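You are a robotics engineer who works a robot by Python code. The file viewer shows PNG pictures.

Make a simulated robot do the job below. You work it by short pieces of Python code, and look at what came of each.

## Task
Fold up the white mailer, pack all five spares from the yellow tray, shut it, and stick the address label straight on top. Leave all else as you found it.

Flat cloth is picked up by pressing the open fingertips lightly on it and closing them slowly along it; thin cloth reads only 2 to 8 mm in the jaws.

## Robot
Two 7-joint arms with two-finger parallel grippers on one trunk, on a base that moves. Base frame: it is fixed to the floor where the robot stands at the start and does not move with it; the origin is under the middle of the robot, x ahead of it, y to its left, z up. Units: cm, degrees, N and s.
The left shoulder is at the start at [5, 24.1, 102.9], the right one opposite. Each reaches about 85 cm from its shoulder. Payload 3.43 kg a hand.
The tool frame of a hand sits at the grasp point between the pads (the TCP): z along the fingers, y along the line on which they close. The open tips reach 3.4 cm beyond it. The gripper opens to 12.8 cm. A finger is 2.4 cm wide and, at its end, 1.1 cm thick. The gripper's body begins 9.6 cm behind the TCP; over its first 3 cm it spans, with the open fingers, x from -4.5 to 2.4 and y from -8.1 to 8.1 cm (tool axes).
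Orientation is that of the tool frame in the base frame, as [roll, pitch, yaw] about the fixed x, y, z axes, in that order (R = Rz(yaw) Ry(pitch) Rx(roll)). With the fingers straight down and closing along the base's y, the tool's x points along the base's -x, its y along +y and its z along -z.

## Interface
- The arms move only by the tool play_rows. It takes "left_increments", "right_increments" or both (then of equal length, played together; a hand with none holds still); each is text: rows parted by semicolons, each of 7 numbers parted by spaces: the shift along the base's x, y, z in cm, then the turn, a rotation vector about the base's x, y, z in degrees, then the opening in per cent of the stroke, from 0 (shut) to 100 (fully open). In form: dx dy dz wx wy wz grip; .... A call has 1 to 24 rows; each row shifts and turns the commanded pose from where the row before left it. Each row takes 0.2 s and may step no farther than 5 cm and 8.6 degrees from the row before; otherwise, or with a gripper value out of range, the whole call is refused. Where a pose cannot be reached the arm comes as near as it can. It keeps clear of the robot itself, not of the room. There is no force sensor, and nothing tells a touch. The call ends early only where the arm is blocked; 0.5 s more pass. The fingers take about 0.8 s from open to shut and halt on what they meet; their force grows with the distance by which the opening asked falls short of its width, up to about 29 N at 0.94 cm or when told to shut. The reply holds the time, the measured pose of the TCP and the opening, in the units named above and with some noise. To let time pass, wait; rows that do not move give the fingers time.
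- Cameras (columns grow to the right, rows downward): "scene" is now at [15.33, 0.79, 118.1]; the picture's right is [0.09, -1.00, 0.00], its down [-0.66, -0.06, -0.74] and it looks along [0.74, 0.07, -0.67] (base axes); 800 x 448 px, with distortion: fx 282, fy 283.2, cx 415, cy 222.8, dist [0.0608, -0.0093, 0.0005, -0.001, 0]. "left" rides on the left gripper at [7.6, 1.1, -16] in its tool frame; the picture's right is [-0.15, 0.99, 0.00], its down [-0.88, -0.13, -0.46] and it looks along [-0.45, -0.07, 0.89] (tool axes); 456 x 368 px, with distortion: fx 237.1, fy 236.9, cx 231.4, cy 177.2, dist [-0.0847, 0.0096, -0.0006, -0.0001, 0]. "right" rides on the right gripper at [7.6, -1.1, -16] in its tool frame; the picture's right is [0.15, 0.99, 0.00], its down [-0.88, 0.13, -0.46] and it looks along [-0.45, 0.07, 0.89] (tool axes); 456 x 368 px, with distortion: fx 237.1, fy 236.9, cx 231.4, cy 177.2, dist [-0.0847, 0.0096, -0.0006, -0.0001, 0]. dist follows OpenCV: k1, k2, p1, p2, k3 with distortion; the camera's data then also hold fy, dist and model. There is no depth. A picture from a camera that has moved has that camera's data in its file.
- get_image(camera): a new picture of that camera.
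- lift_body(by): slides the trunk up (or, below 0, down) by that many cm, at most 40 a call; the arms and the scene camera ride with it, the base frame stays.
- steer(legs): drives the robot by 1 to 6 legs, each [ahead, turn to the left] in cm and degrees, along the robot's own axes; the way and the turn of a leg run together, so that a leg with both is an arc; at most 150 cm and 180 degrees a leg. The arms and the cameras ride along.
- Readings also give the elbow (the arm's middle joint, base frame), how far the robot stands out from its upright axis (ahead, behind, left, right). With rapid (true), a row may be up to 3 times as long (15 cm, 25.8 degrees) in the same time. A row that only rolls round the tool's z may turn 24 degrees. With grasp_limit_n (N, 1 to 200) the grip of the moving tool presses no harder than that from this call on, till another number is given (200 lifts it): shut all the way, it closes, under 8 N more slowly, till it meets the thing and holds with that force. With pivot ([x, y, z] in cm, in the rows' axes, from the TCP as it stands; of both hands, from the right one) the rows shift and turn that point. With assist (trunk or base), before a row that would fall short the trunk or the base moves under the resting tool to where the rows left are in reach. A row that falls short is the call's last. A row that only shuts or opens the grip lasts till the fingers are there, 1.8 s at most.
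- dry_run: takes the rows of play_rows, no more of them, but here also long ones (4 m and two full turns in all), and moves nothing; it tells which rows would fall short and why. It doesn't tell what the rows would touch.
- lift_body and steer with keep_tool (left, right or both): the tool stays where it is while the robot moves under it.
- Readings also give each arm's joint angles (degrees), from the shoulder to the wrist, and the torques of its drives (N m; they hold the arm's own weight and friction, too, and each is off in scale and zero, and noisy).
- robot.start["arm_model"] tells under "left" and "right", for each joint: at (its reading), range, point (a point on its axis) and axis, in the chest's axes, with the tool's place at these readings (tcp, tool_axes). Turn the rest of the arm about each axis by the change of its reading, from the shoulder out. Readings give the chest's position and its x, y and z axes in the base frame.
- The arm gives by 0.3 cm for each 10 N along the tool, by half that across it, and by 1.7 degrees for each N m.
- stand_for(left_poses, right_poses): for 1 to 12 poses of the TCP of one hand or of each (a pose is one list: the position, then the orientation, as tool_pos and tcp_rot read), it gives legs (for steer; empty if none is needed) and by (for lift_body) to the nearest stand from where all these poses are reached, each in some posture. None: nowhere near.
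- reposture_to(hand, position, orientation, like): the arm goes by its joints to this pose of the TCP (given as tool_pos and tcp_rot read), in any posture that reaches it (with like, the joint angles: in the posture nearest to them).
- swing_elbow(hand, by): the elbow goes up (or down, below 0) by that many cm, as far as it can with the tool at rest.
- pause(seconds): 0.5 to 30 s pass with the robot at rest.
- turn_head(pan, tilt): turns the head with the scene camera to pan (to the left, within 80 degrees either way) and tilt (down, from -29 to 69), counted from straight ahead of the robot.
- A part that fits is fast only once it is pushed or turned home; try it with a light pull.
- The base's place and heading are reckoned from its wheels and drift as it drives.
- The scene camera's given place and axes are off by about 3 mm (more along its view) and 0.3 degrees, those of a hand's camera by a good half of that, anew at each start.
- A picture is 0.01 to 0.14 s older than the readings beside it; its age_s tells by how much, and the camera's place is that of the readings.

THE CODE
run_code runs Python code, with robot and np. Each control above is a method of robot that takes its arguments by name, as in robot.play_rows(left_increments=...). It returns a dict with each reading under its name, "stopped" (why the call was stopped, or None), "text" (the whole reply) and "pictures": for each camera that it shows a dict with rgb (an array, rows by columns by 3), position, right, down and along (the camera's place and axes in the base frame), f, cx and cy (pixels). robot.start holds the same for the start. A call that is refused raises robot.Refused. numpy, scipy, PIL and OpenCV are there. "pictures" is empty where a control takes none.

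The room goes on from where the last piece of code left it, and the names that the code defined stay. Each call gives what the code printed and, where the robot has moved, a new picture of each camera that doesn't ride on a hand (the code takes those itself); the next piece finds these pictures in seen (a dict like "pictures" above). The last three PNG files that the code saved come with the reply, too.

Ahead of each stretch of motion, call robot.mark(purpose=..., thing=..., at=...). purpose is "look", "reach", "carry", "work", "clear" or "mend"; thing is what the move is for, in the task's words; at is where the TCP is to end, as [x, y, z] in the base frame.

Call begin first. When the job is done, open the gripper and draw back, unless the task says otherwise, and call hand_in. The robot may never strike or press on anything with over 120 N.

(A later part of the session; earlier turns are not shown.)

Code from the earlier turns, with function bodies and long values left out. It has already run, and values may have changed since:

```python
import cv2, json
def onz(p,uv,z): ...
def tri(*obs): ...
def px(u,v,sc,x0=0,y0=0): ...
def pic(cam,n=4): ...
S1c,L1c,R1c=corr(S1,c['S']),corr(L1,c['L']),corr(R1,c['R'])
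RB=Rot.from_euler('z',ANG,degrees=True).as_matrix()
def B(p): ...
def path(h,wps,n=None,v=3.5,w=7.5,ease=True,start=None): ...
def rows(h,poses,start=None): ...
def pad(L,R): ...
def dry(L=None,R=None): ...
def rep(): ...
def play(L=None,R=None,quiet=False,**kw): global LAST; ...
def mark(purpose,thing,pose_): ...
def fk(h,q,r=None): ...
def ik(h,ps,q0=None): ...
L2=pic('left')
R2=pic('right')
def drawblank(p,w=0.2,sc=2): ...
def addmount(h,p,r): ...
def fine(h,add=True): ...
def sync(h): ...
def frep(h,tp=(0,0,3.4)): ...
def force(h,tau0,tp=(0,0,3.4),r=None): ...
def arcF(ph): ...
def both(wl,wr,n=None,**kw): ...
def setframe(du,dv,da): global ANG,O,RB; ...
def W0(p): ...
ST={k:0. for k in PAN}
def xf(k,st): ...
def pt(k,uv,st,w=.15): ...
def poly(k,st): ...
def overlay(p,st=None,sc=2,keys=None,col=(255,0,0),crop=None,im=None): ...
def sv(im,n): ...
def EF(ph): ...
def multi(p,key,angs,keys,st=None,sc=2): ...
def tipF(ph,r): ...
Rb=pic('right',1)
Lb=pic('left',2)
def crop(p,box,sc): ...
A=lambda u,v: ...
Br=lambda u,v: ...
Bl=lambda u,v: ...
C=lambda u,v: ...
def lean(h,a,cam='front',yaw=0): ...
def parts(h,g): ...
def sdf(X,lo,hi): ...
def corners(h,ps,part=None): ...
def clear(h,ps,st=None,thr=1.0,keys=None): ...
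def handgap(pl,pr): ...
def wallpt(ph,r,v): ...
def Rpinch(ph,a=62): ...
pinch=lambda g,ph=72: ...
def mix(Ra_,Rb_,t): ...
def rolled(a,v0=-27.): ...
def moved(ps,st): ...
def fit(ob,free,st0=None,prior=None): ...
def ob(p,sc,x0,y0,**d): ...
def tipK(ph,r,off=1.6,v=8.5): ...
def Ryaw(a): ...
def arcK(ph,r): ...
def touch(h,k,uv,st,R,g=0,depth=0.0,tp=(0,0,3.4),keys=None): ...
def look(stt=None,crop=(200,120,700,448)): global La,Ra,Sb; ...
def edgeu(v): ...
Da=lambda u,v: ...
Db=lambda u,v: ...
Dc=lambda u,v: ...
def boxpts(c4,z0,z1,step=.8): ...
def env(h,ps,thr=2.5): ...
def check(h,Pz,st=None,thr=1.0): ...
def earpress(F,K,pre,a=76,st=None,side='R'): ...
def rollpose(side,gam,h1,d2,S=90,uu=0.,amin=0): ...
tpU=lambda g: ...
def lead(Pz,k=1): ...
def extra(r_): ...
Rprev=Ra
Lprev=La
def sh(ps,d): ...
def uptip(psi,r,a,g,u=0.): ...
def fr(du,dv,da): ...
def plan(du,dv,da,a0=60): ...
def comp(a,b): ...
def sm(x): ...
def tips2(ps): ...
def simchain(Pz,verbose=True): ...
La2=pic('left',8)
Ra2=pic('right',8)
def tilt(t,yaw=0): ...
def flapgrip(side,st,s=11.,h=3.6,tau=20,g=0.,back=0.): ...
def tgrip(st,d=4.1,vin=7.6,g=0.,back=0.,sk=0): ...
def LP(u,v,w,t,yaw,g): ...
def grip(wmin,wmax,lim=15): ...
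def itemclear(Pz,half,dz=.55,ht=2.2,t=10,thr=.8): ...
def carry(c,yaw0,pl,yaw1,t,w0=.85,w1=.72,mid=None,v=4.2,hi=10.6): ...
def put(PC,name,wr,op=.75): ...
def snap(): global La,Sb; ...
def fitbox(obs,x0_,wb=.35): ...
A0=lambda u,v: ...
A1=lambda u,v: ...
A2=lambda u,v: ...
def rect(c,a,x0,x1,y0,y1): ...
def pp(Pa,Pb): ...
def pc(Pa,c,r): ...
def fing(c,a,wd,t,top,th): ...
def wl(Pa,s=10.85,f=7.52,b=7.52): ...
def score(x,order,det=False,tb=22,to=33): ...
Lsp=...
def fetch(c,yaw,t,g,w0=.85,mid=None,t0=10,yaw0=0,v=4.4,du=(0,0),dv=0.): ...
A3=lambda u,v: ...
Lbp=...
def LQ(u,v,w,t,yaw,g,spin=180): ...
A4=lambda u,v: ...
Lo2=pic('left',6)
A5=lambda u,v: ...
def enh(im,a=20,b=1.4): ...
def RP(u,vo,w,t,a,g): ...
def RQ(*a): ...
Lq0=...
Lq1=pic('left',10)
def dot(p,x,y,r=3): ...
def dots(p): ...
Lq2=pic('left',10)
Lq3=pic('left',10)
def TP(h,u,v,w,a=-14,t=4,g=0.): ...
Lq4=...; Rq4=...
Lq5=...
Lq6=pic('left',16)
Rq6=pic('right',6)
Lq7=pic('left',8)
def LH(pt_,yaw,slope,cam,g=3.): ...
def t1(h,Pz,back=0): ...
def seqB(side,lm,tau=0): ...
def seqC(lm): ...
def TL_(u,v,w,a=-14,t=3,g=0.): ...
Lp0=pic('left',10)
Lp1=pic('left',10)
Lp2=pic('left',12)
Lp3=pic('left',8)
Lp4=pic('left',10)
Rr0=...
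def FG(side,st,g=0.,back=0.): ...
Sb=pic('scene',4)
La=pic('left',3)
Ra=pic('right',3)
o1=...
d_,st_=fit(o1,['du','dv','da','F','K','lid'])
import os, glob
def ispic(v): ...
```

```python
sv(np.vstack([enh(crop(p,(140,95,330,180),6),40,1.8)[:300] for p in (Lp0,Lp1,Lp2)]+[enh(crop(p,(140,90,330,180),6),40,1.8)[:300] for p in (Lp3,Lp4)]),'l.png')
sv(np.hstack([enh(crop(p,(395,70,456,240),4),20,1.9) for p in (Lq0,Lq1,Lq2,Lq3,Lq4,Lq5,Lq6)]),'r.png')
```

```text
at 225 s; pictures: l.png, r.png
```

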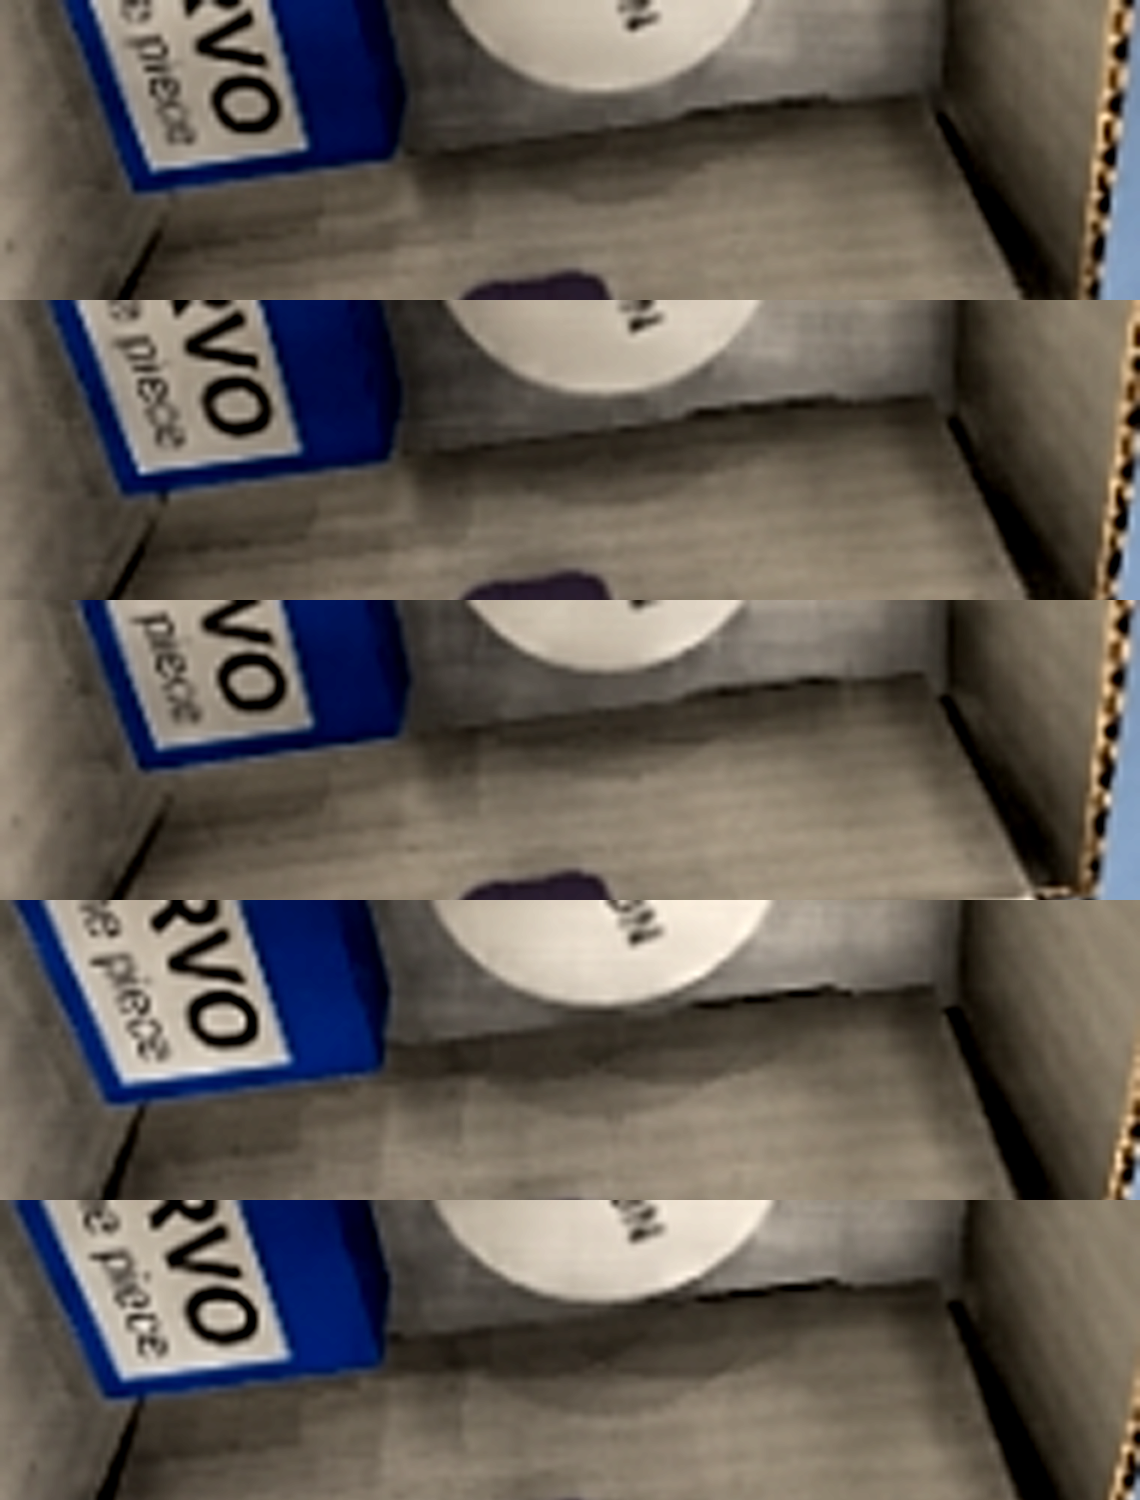

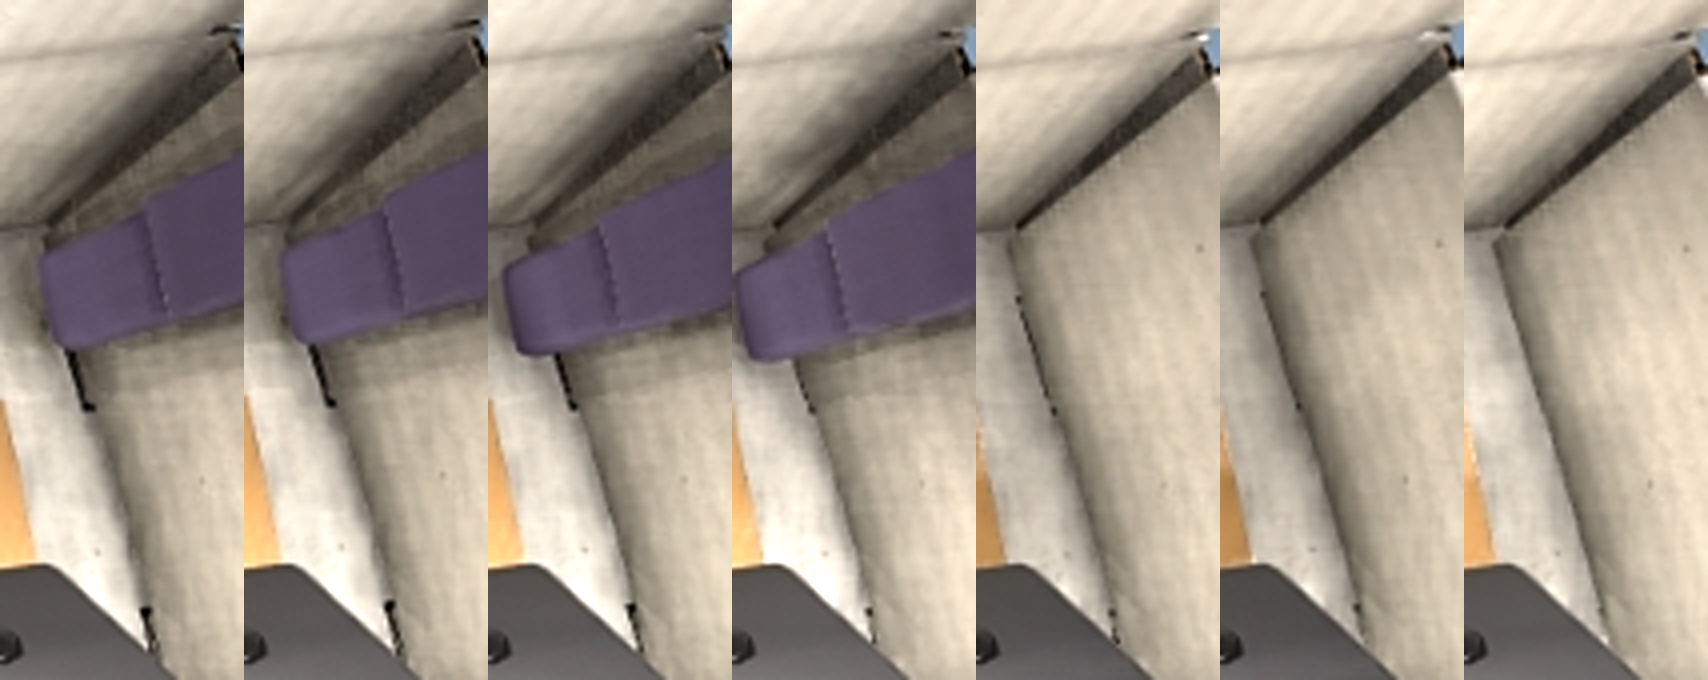

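```python
La=pic('left',16); Ra=pic('right',8)
def st2(im):
    im=im.astype(float); lo,hi=np.percentile(im,1),np.percentile(im,90); return np.clip((im-lo)/(hi-lo)*255,0,255).astype(np.uint8)
sv(st2(crop(La,(372,178,412,214),24)),'l.png')
sv(np.hstack([st2(crop(p,(400,125,440,185),9)) for p in (Lq0,Lq3,Lq4,Lq6)]),'r.png')
```

```text
at 225 s; pictures: l.png, r.png
```

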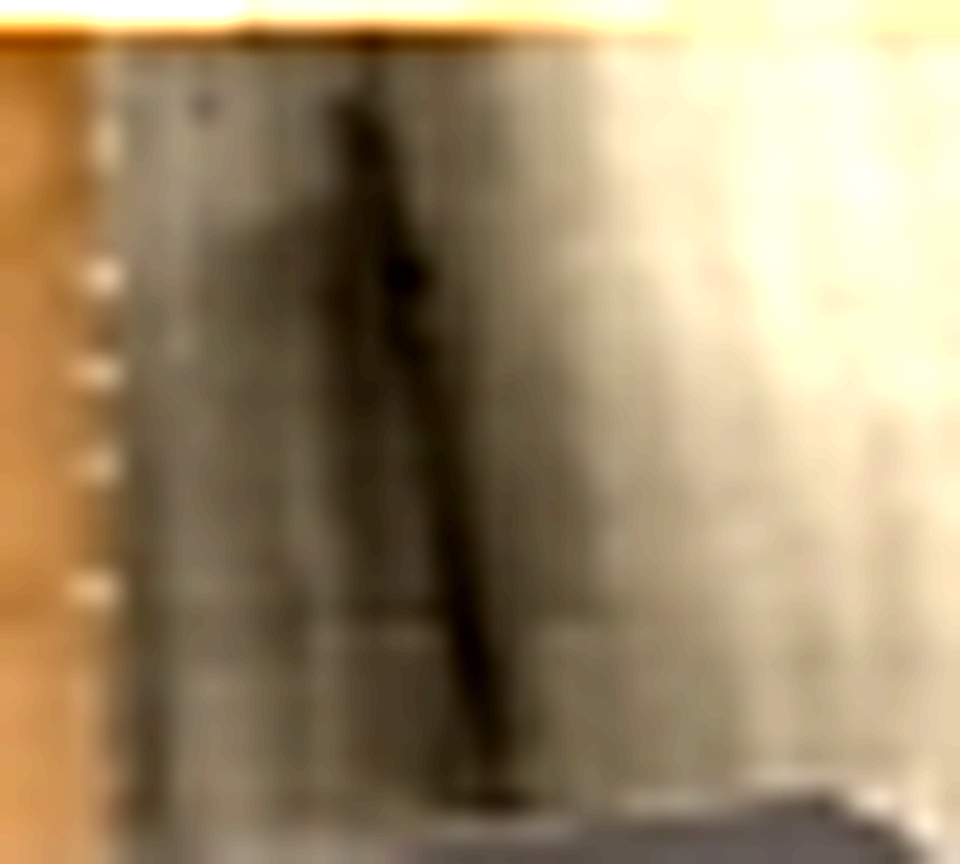

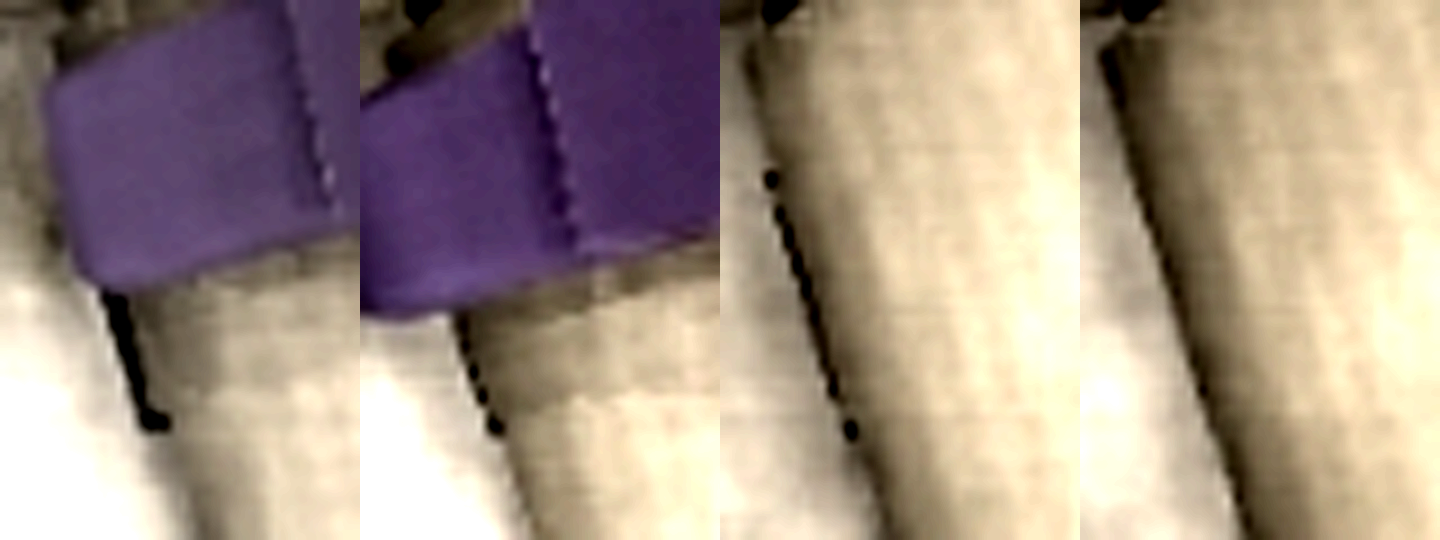

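```python
sv(np.vstack([np.hstack([L1c['rgb'],R1c['rgb'],L2['rgb']]),np.hstack([R2['rgb'],Rb['rgb'],Lb['rgb']]),np.hstack([Rprev['rgb'],Lprev['rgb'],Rr0['rgb']])]),'l.png')
sv(np.vstack([np.hstack([La2['rgb'],Ra2['rgb'],Lsp['rgb']]),np.hstack([Lo2['rgb'],Rq4['rgb'],Rq6['rgb']])]),'r.png')
```

```text
at 225 s; pictures: l.png, r.png
```

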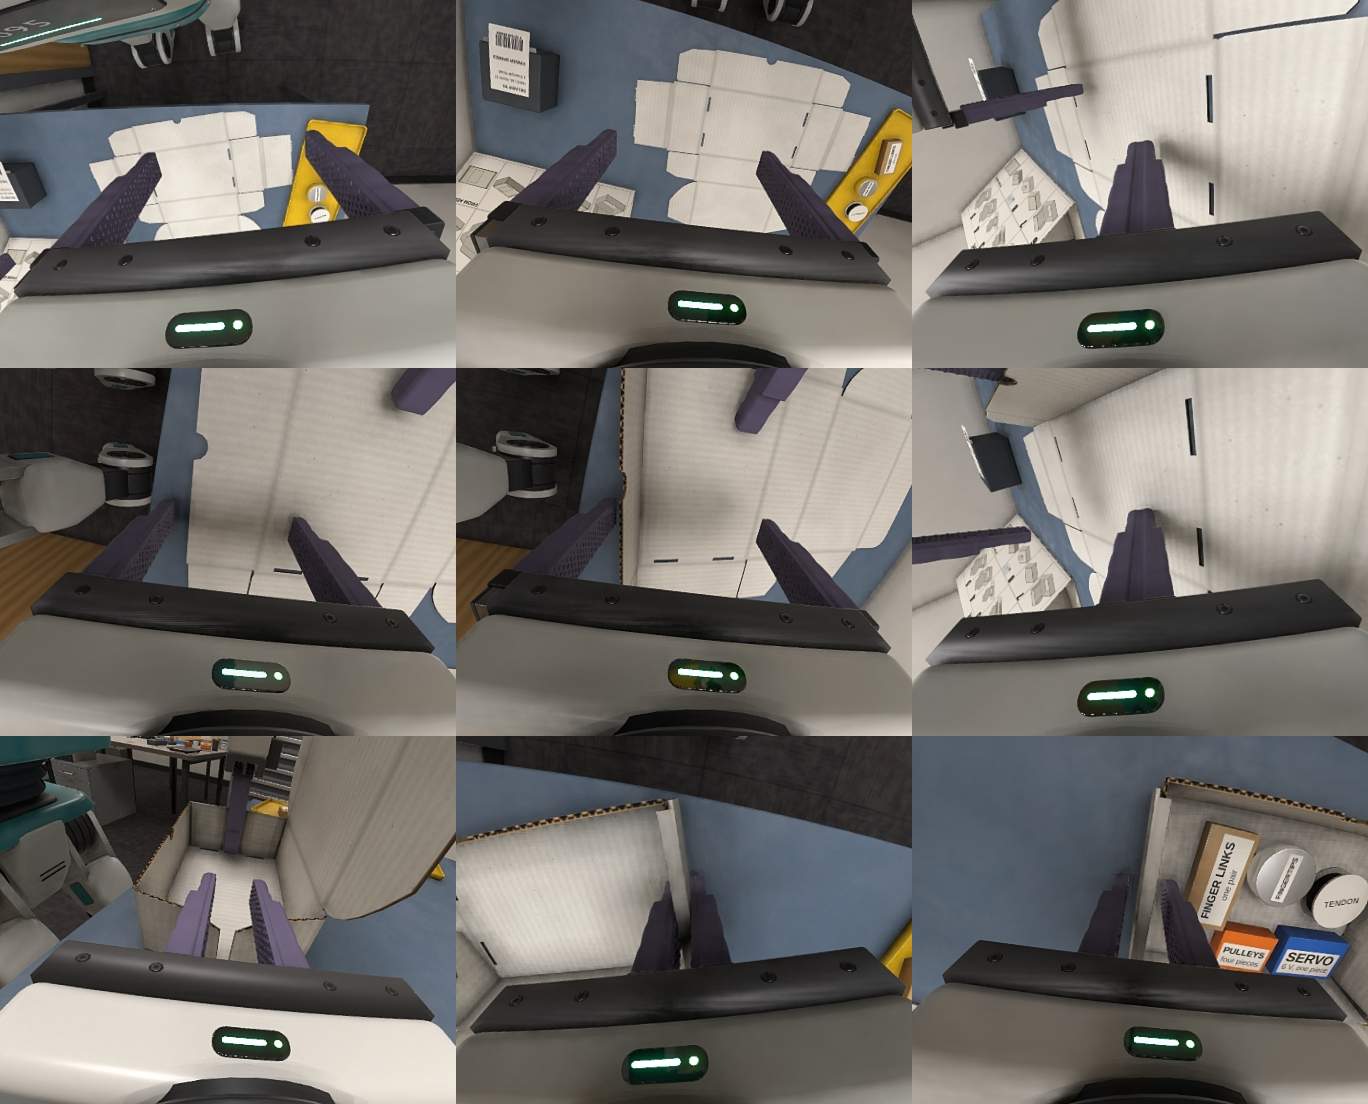

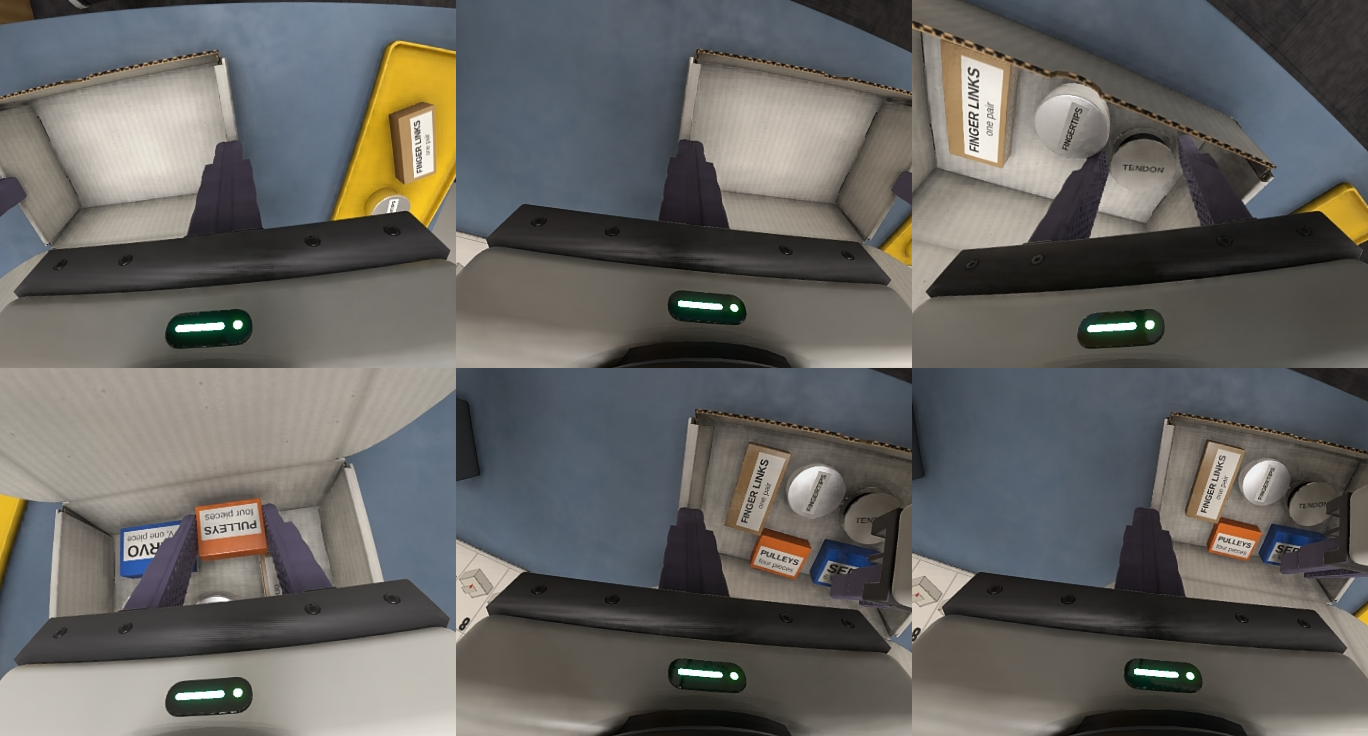

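```python
sv(np.hstack([crop(R1c,(170,70,270,160),6),crop(R1c,(330,95,430,185),6)]),'r.png')
sv(np.vstack([st2(crop(Rprev,(185,60,295,135),10)),np.hstack([crop(L2,(280,65,320,130),10),crop(L2,(150,90,220,155),10)])]),'l.png')
sv(np.hstack([st2(crop(La2,(20,90,110,250),6)),st2(crop(Ra2,(345,90,435,250),6))]),'s.png')
```

```text
at 225 s; pictures: r.png, l.png, s.png
```

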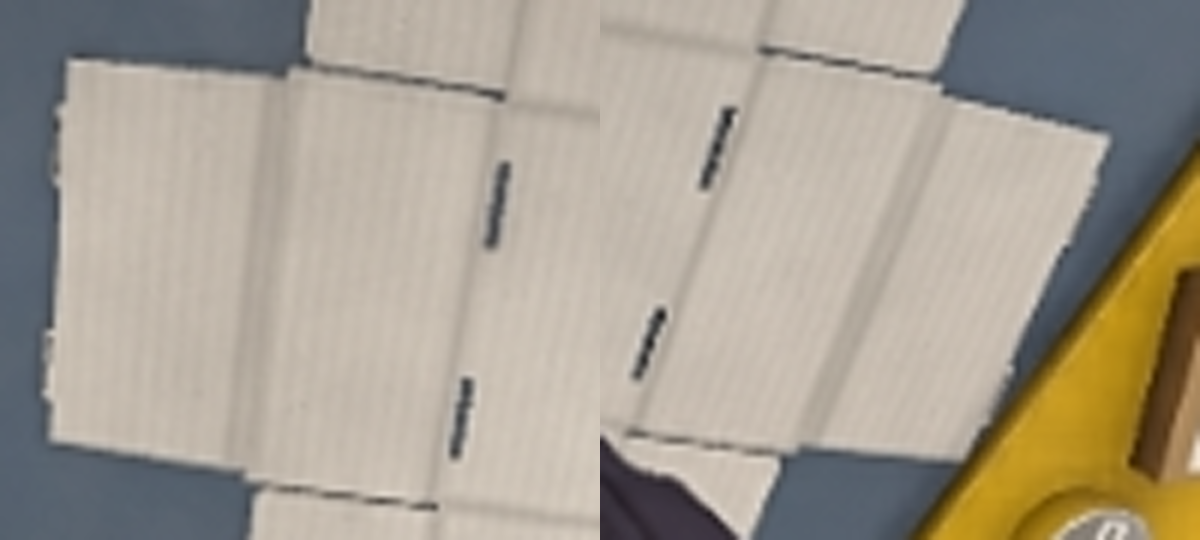

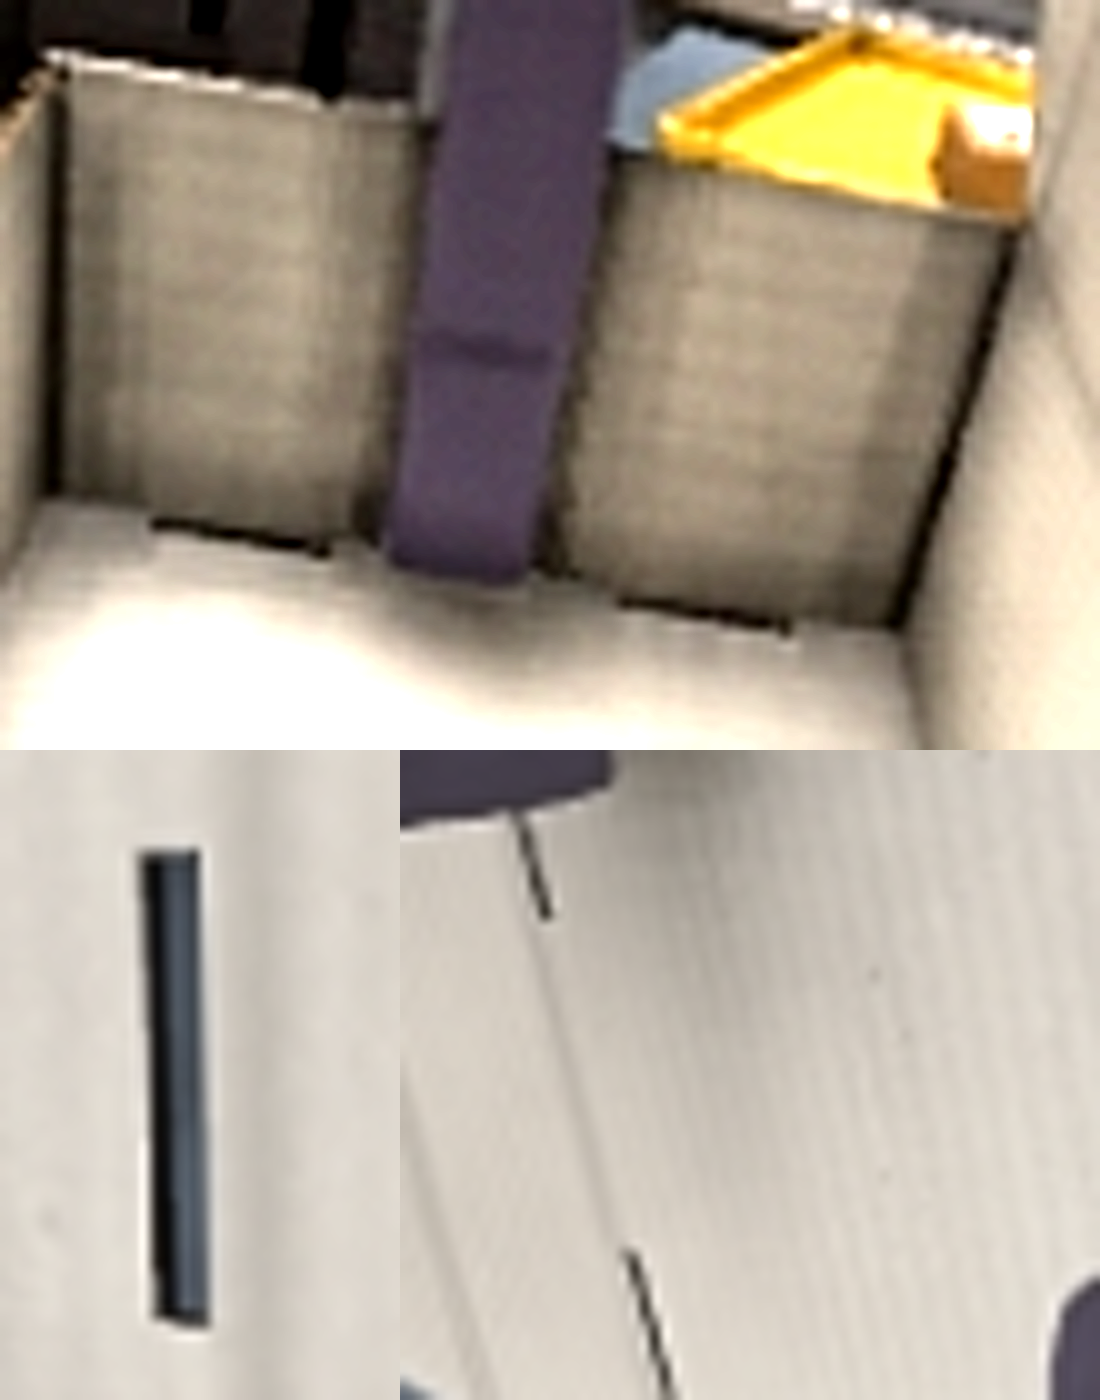

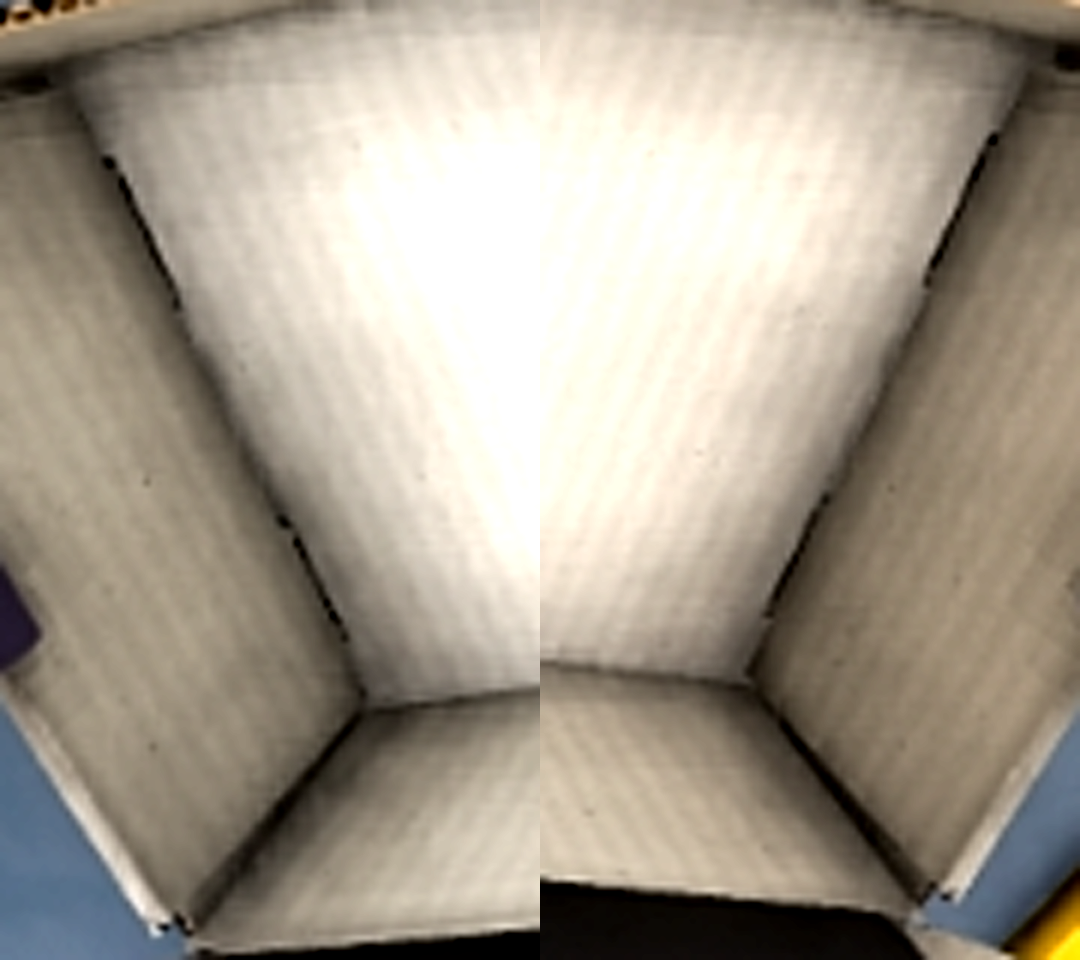

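```python
import json
fs=sorted(glob.glob('pics/*.json'),key=lambda s:int(os.path.basename(s).split('_')[0]))
print(open(fs[500]).read()[:600])
recs=[]
for f_ in fs:
    j=json.load(open(f_)); cam=os.path.basename(f_).split('_')[1][:-5]
    recs.append((int(os.path.basename(f_).split('_')[0]),cam,j,f_[:-5]+'.png'))
groups={'left':[],'right':[],'scene':[]}
for n,cam,j,f_ in recs:
    g_=groups[cam]; pos=np.array(j.get('position',[0,0,0]),float)
    if g_ and np.linalg.norm(g_[-1]['pos']-pos)<.12 and cam!='scene': g_[-1]['f'].append(f_)
    else: g_.append(dict(n=n,pos=pos,f=[f_],j=j))
print({k:len(v) for k,v in groups.items()})
```

```text
{"position": [45.77, 51.9, 95.5], "right": [-0.779, 0.6256, 0.0434], "down": [0.4881, 0.5614, 0.6683], "along": [0.3938, 0.5417, -0.7426], "f": 237.1, "cx": 231.4, "cy": 177.2, "fy": 236.9, "dist": [-0.0847, 0.0096, -0.0006, -0.0001, 0], "model": "radial", "age_s": 0.049}
{'left': 68, 'right': 54, 'scene': 416}
at 225 s; pictures: none, as the robot has not moved
```

```python
from PIL import Image
def gimg(g_): return np.mean([np.array(Image.open(f_).convert('RGB'),float) for f_ in g_['f']],0).astype(np.uint8)
def sheet(cam,idx,nc=6,s=.6):
    ims=[]
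    for i in idx:
        im=cv2.resize(gimg(groups[cam][i])[:270],None,fx=s,fy=s,interpolation=cv2.INTER_AREA); cv2.putText(im,'%d'%i,(3,16),0,.6,(255,0,0),2); ims.append(im)
    while len(ims)%nc: ims.append(ims[0]*0)
    return np.vstack([np.hstack(ims[i:i+nc]) for i in range(0,len(ims),nc)])
sv(sheet('left',range(10,52)),'l.png'); sv(sheet('right',range(10,52)),'r.png')
```

```text
at 225 s; pictures: l.png, r.png
```

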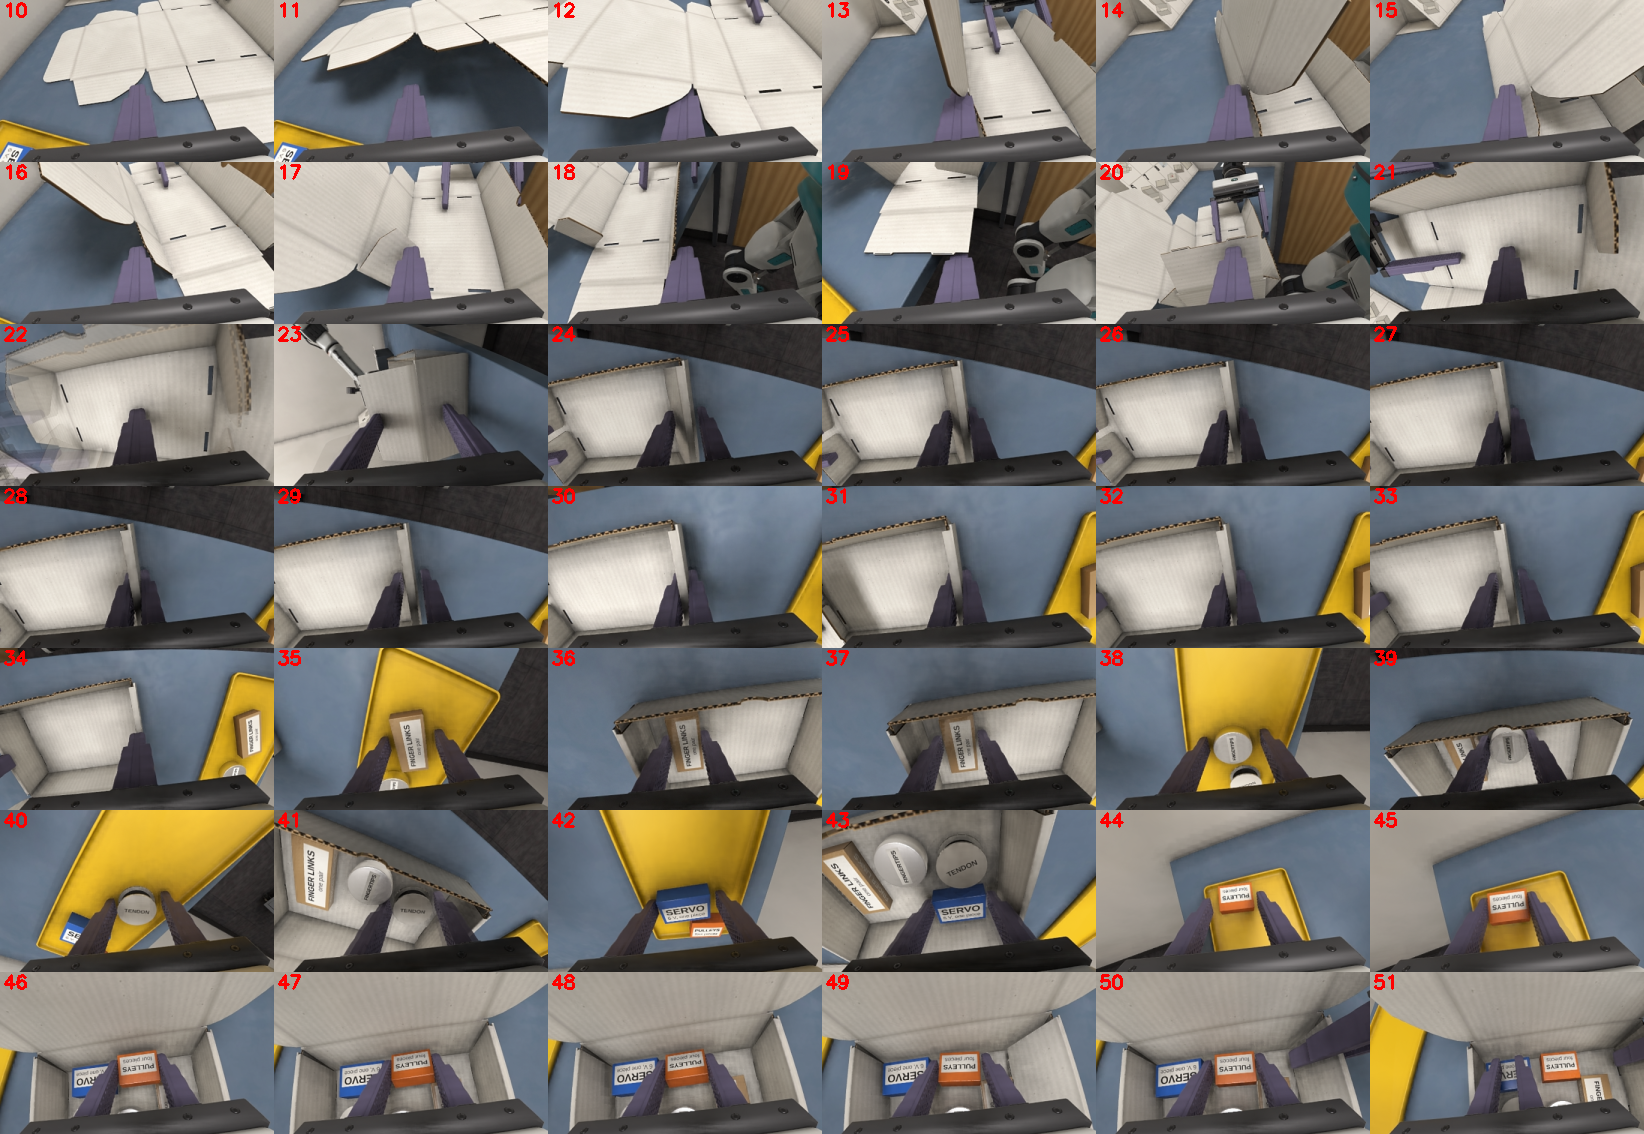

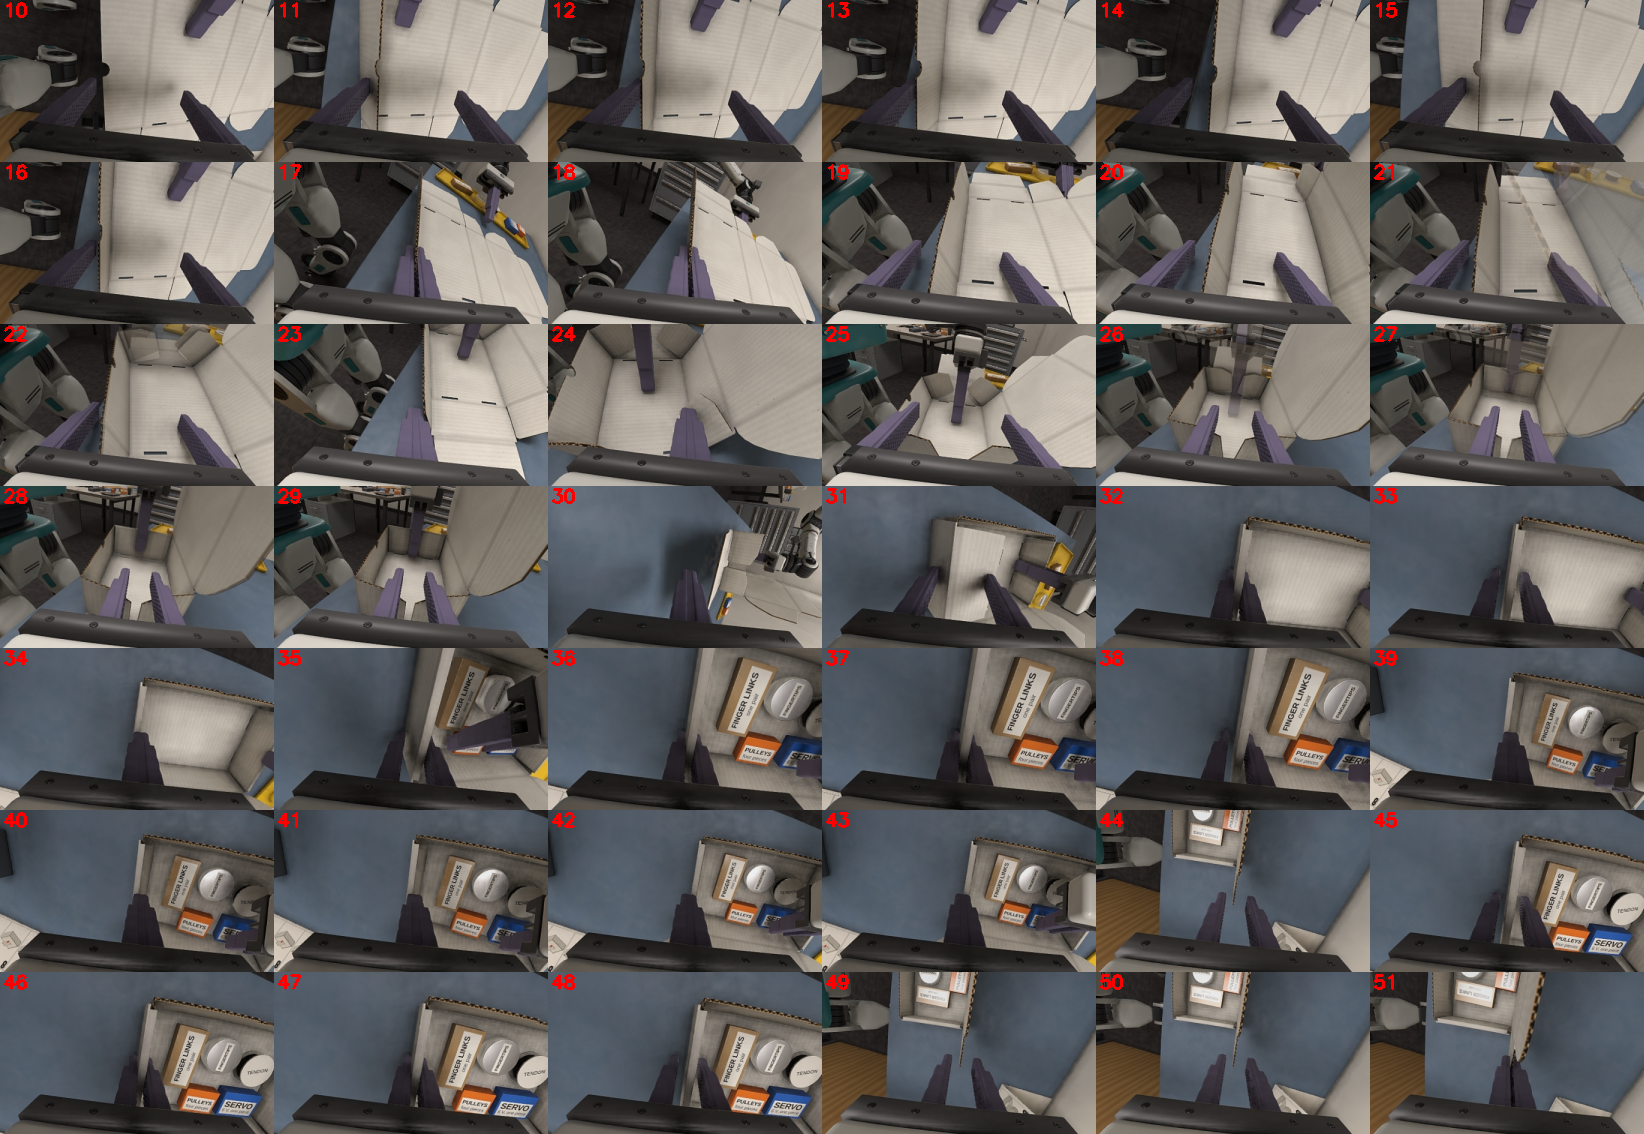

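```python
def zc(im,b,s): return cv2.resize(im[b[1]:b[3],b[0]:b[2]],None,fx=s,fy=s,interpolation=cv2.INTER_CUBIC)
a=np.array(Image.open(groups['left'][19]['f'][-1]).convert('RGB')); b=np.array(Image.open(groups['right'][31]['f'][-1]).convert('RGB'))
sv(zc(a,(60,125,260,175),7),'l.png'); sv(zc(b,(190,50,340,240),6),'r.png')
ims=[]
for gi in (26,27,28,29):
    for f_ in groups['right'][gi]['f']:
        ims.append((gi,f_))
print(ims)
```

```text
[(26, 'pics/330_right.png'), (26, 'pics/334_right.png'), (26, 'pics/341_right.png'), (26, 'pics/345_right.png'), (27, 'pics/348_right.png'), (27, 'pics/352_right.png'), (27, 'pics/357_right.png'), (27, 'pics/361_right.png'), (28, 'pics/365_right.png'), (28, 'pics/369_right.png'), (28, 'pics/373_right.png'), (28, 'pics/377_right.png'), (29, 'pics/381_right.png'), (29, 'pics/385_right.png'), (29, 'pics/391_right.png'), (29, 'pics/392_right.png'), (29, 'pics/399_right.png'), (29, 'pics/400_right.png'), (29, 'pics/401_right.png'), (29, 'pics/402_right.png'), (29, 'pics/403_right.png'), (29, 'pics/404_right.png'), (29, 'pics/405_right.png'), (29, 'pics/406_right.png'), (29, 'pics/407_right.png'), (29, 'pics/408_right.png'), (29, 'pics/409_right.png'), (29, 'pics/410_right.png'), (29, 'pics/420_right.png'), (29, 'pics/421_right.png'), (29, 'pics/422_right.png'), (29, 'pics/423_right.png'), (29, 'pics/424_right.png'), (29, 'pics/425_right.png'), (29, 'pics/426_right.png'), (29, 'pics/427_right.png'), (29, 'pics/428_right.png'), (29, 'pics/429_right.png')]
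at 225 s; pictures: l.png, r.png
```

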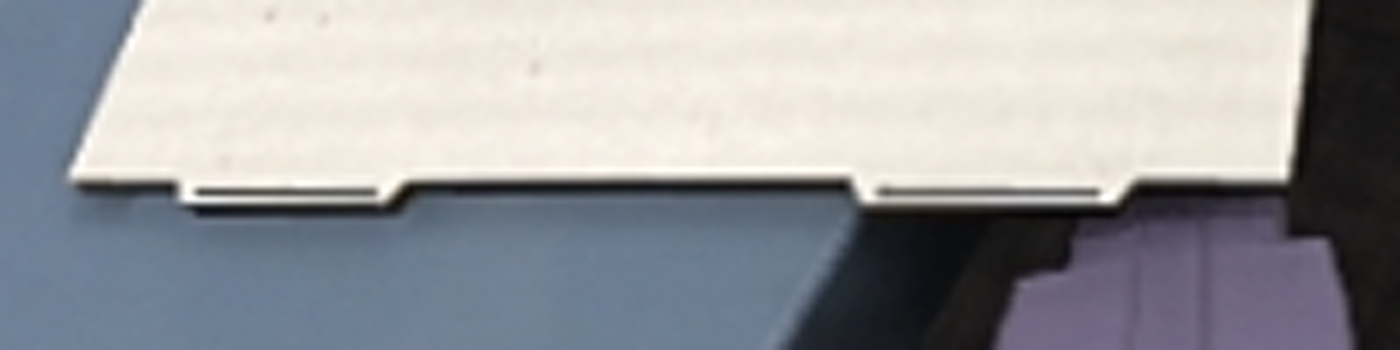

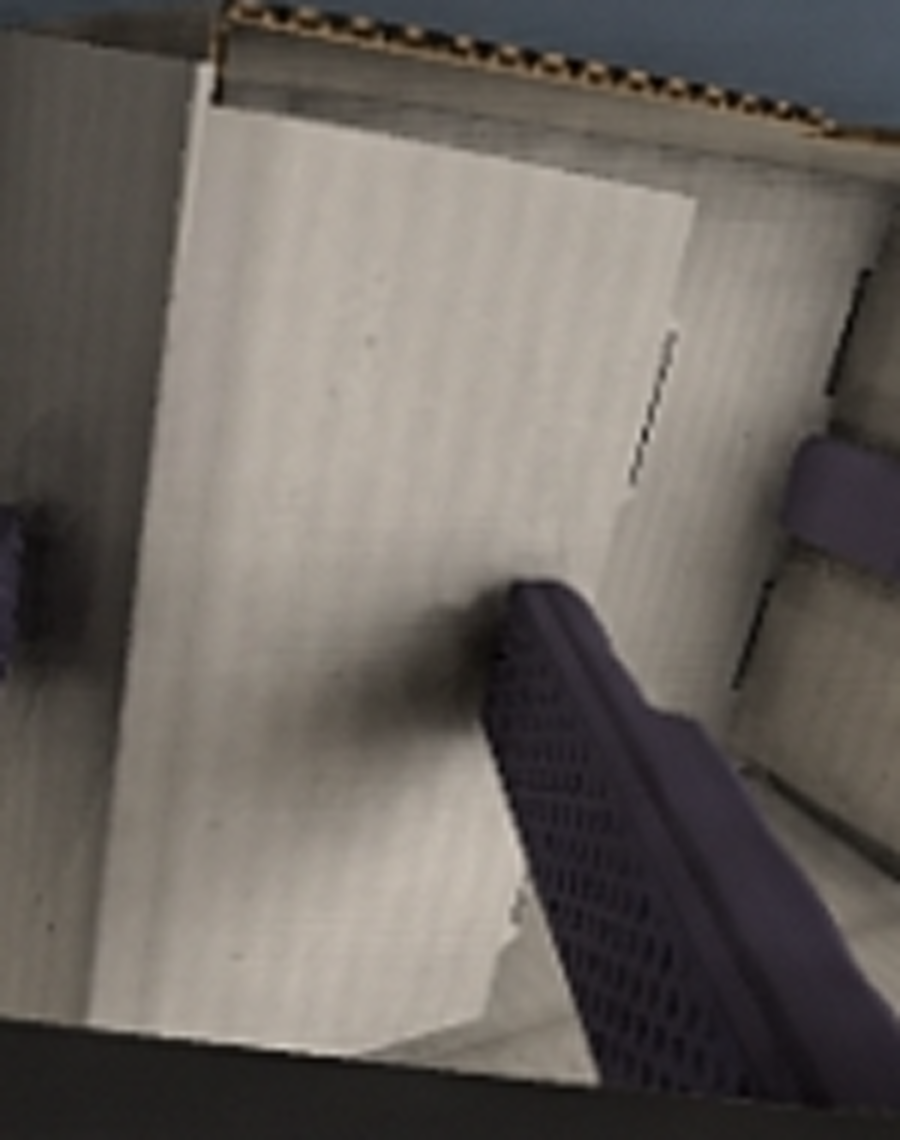

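```python
seq=[(46,97),(39,97),(31,97),(23,97),(15,97),(7,97),(-1,96),(-7,91),(-11,84),(-12,76),(-10,68),(-6,61),(-3,55),(-2,51)]
sts=[dict(lid=l,DL=d,DR=d) for l,d in seq]
GL_=[FG('L',s_) for s_ in sts]; GR_=[FG('R',s_) for s_ in sts]
GL_+=[FG('L',sts[-1],g=2.6)]; GR_+=[FG('R',sts[-1],g=2.6)]
print(min(handgap(a,b) for a,b in zip(GL_,GR_)))
o=dry(GL_,GR_)
if 'short' not in o['text']:
    mark('mend','lid of the mailer (open it again for the sprung left wall)',GR_[-1])
    play(GL_,GR_)
    ST.update(lid=-2,DL=48,DR=48)
    Sb=pic('scene',4); La=pic('left',2); Ra=pic('right',2)
    sv(crop(Sb,(300,130,540,370),5),'s.png'); sv(np.vstack([overlay(La)[:560],overlay(Ra)[:560]]),'l.png')
```

```text
5.8
every row is in reach
left tcp [ 6.72 13.12 20.8 ] err [0.14 0.08 0.21] rot err [-0.02  0.32  0.31] w 2.6 q [101.6, 21.8, -97.1, 63.8, -75.0, 97.0, 3.3] tau [15.05, -1.16, 6.06, -1.75, -0.06, -0.01, 0.24]
right tcp [  6.61 -13.03  20.56] err [ 0.04  0.01 -0.03] rot err [ 0.04 -0.18  0.09] w 2.6 q [102.3, 15.7, -98.8, 61.4, -72.8, 95.2, 6.1] tau [15.37, 0.56, 5.41, -1.67, 0.0, 0.05, 0.01]
at 228 s; pictures: scene, s.png, l.png
```

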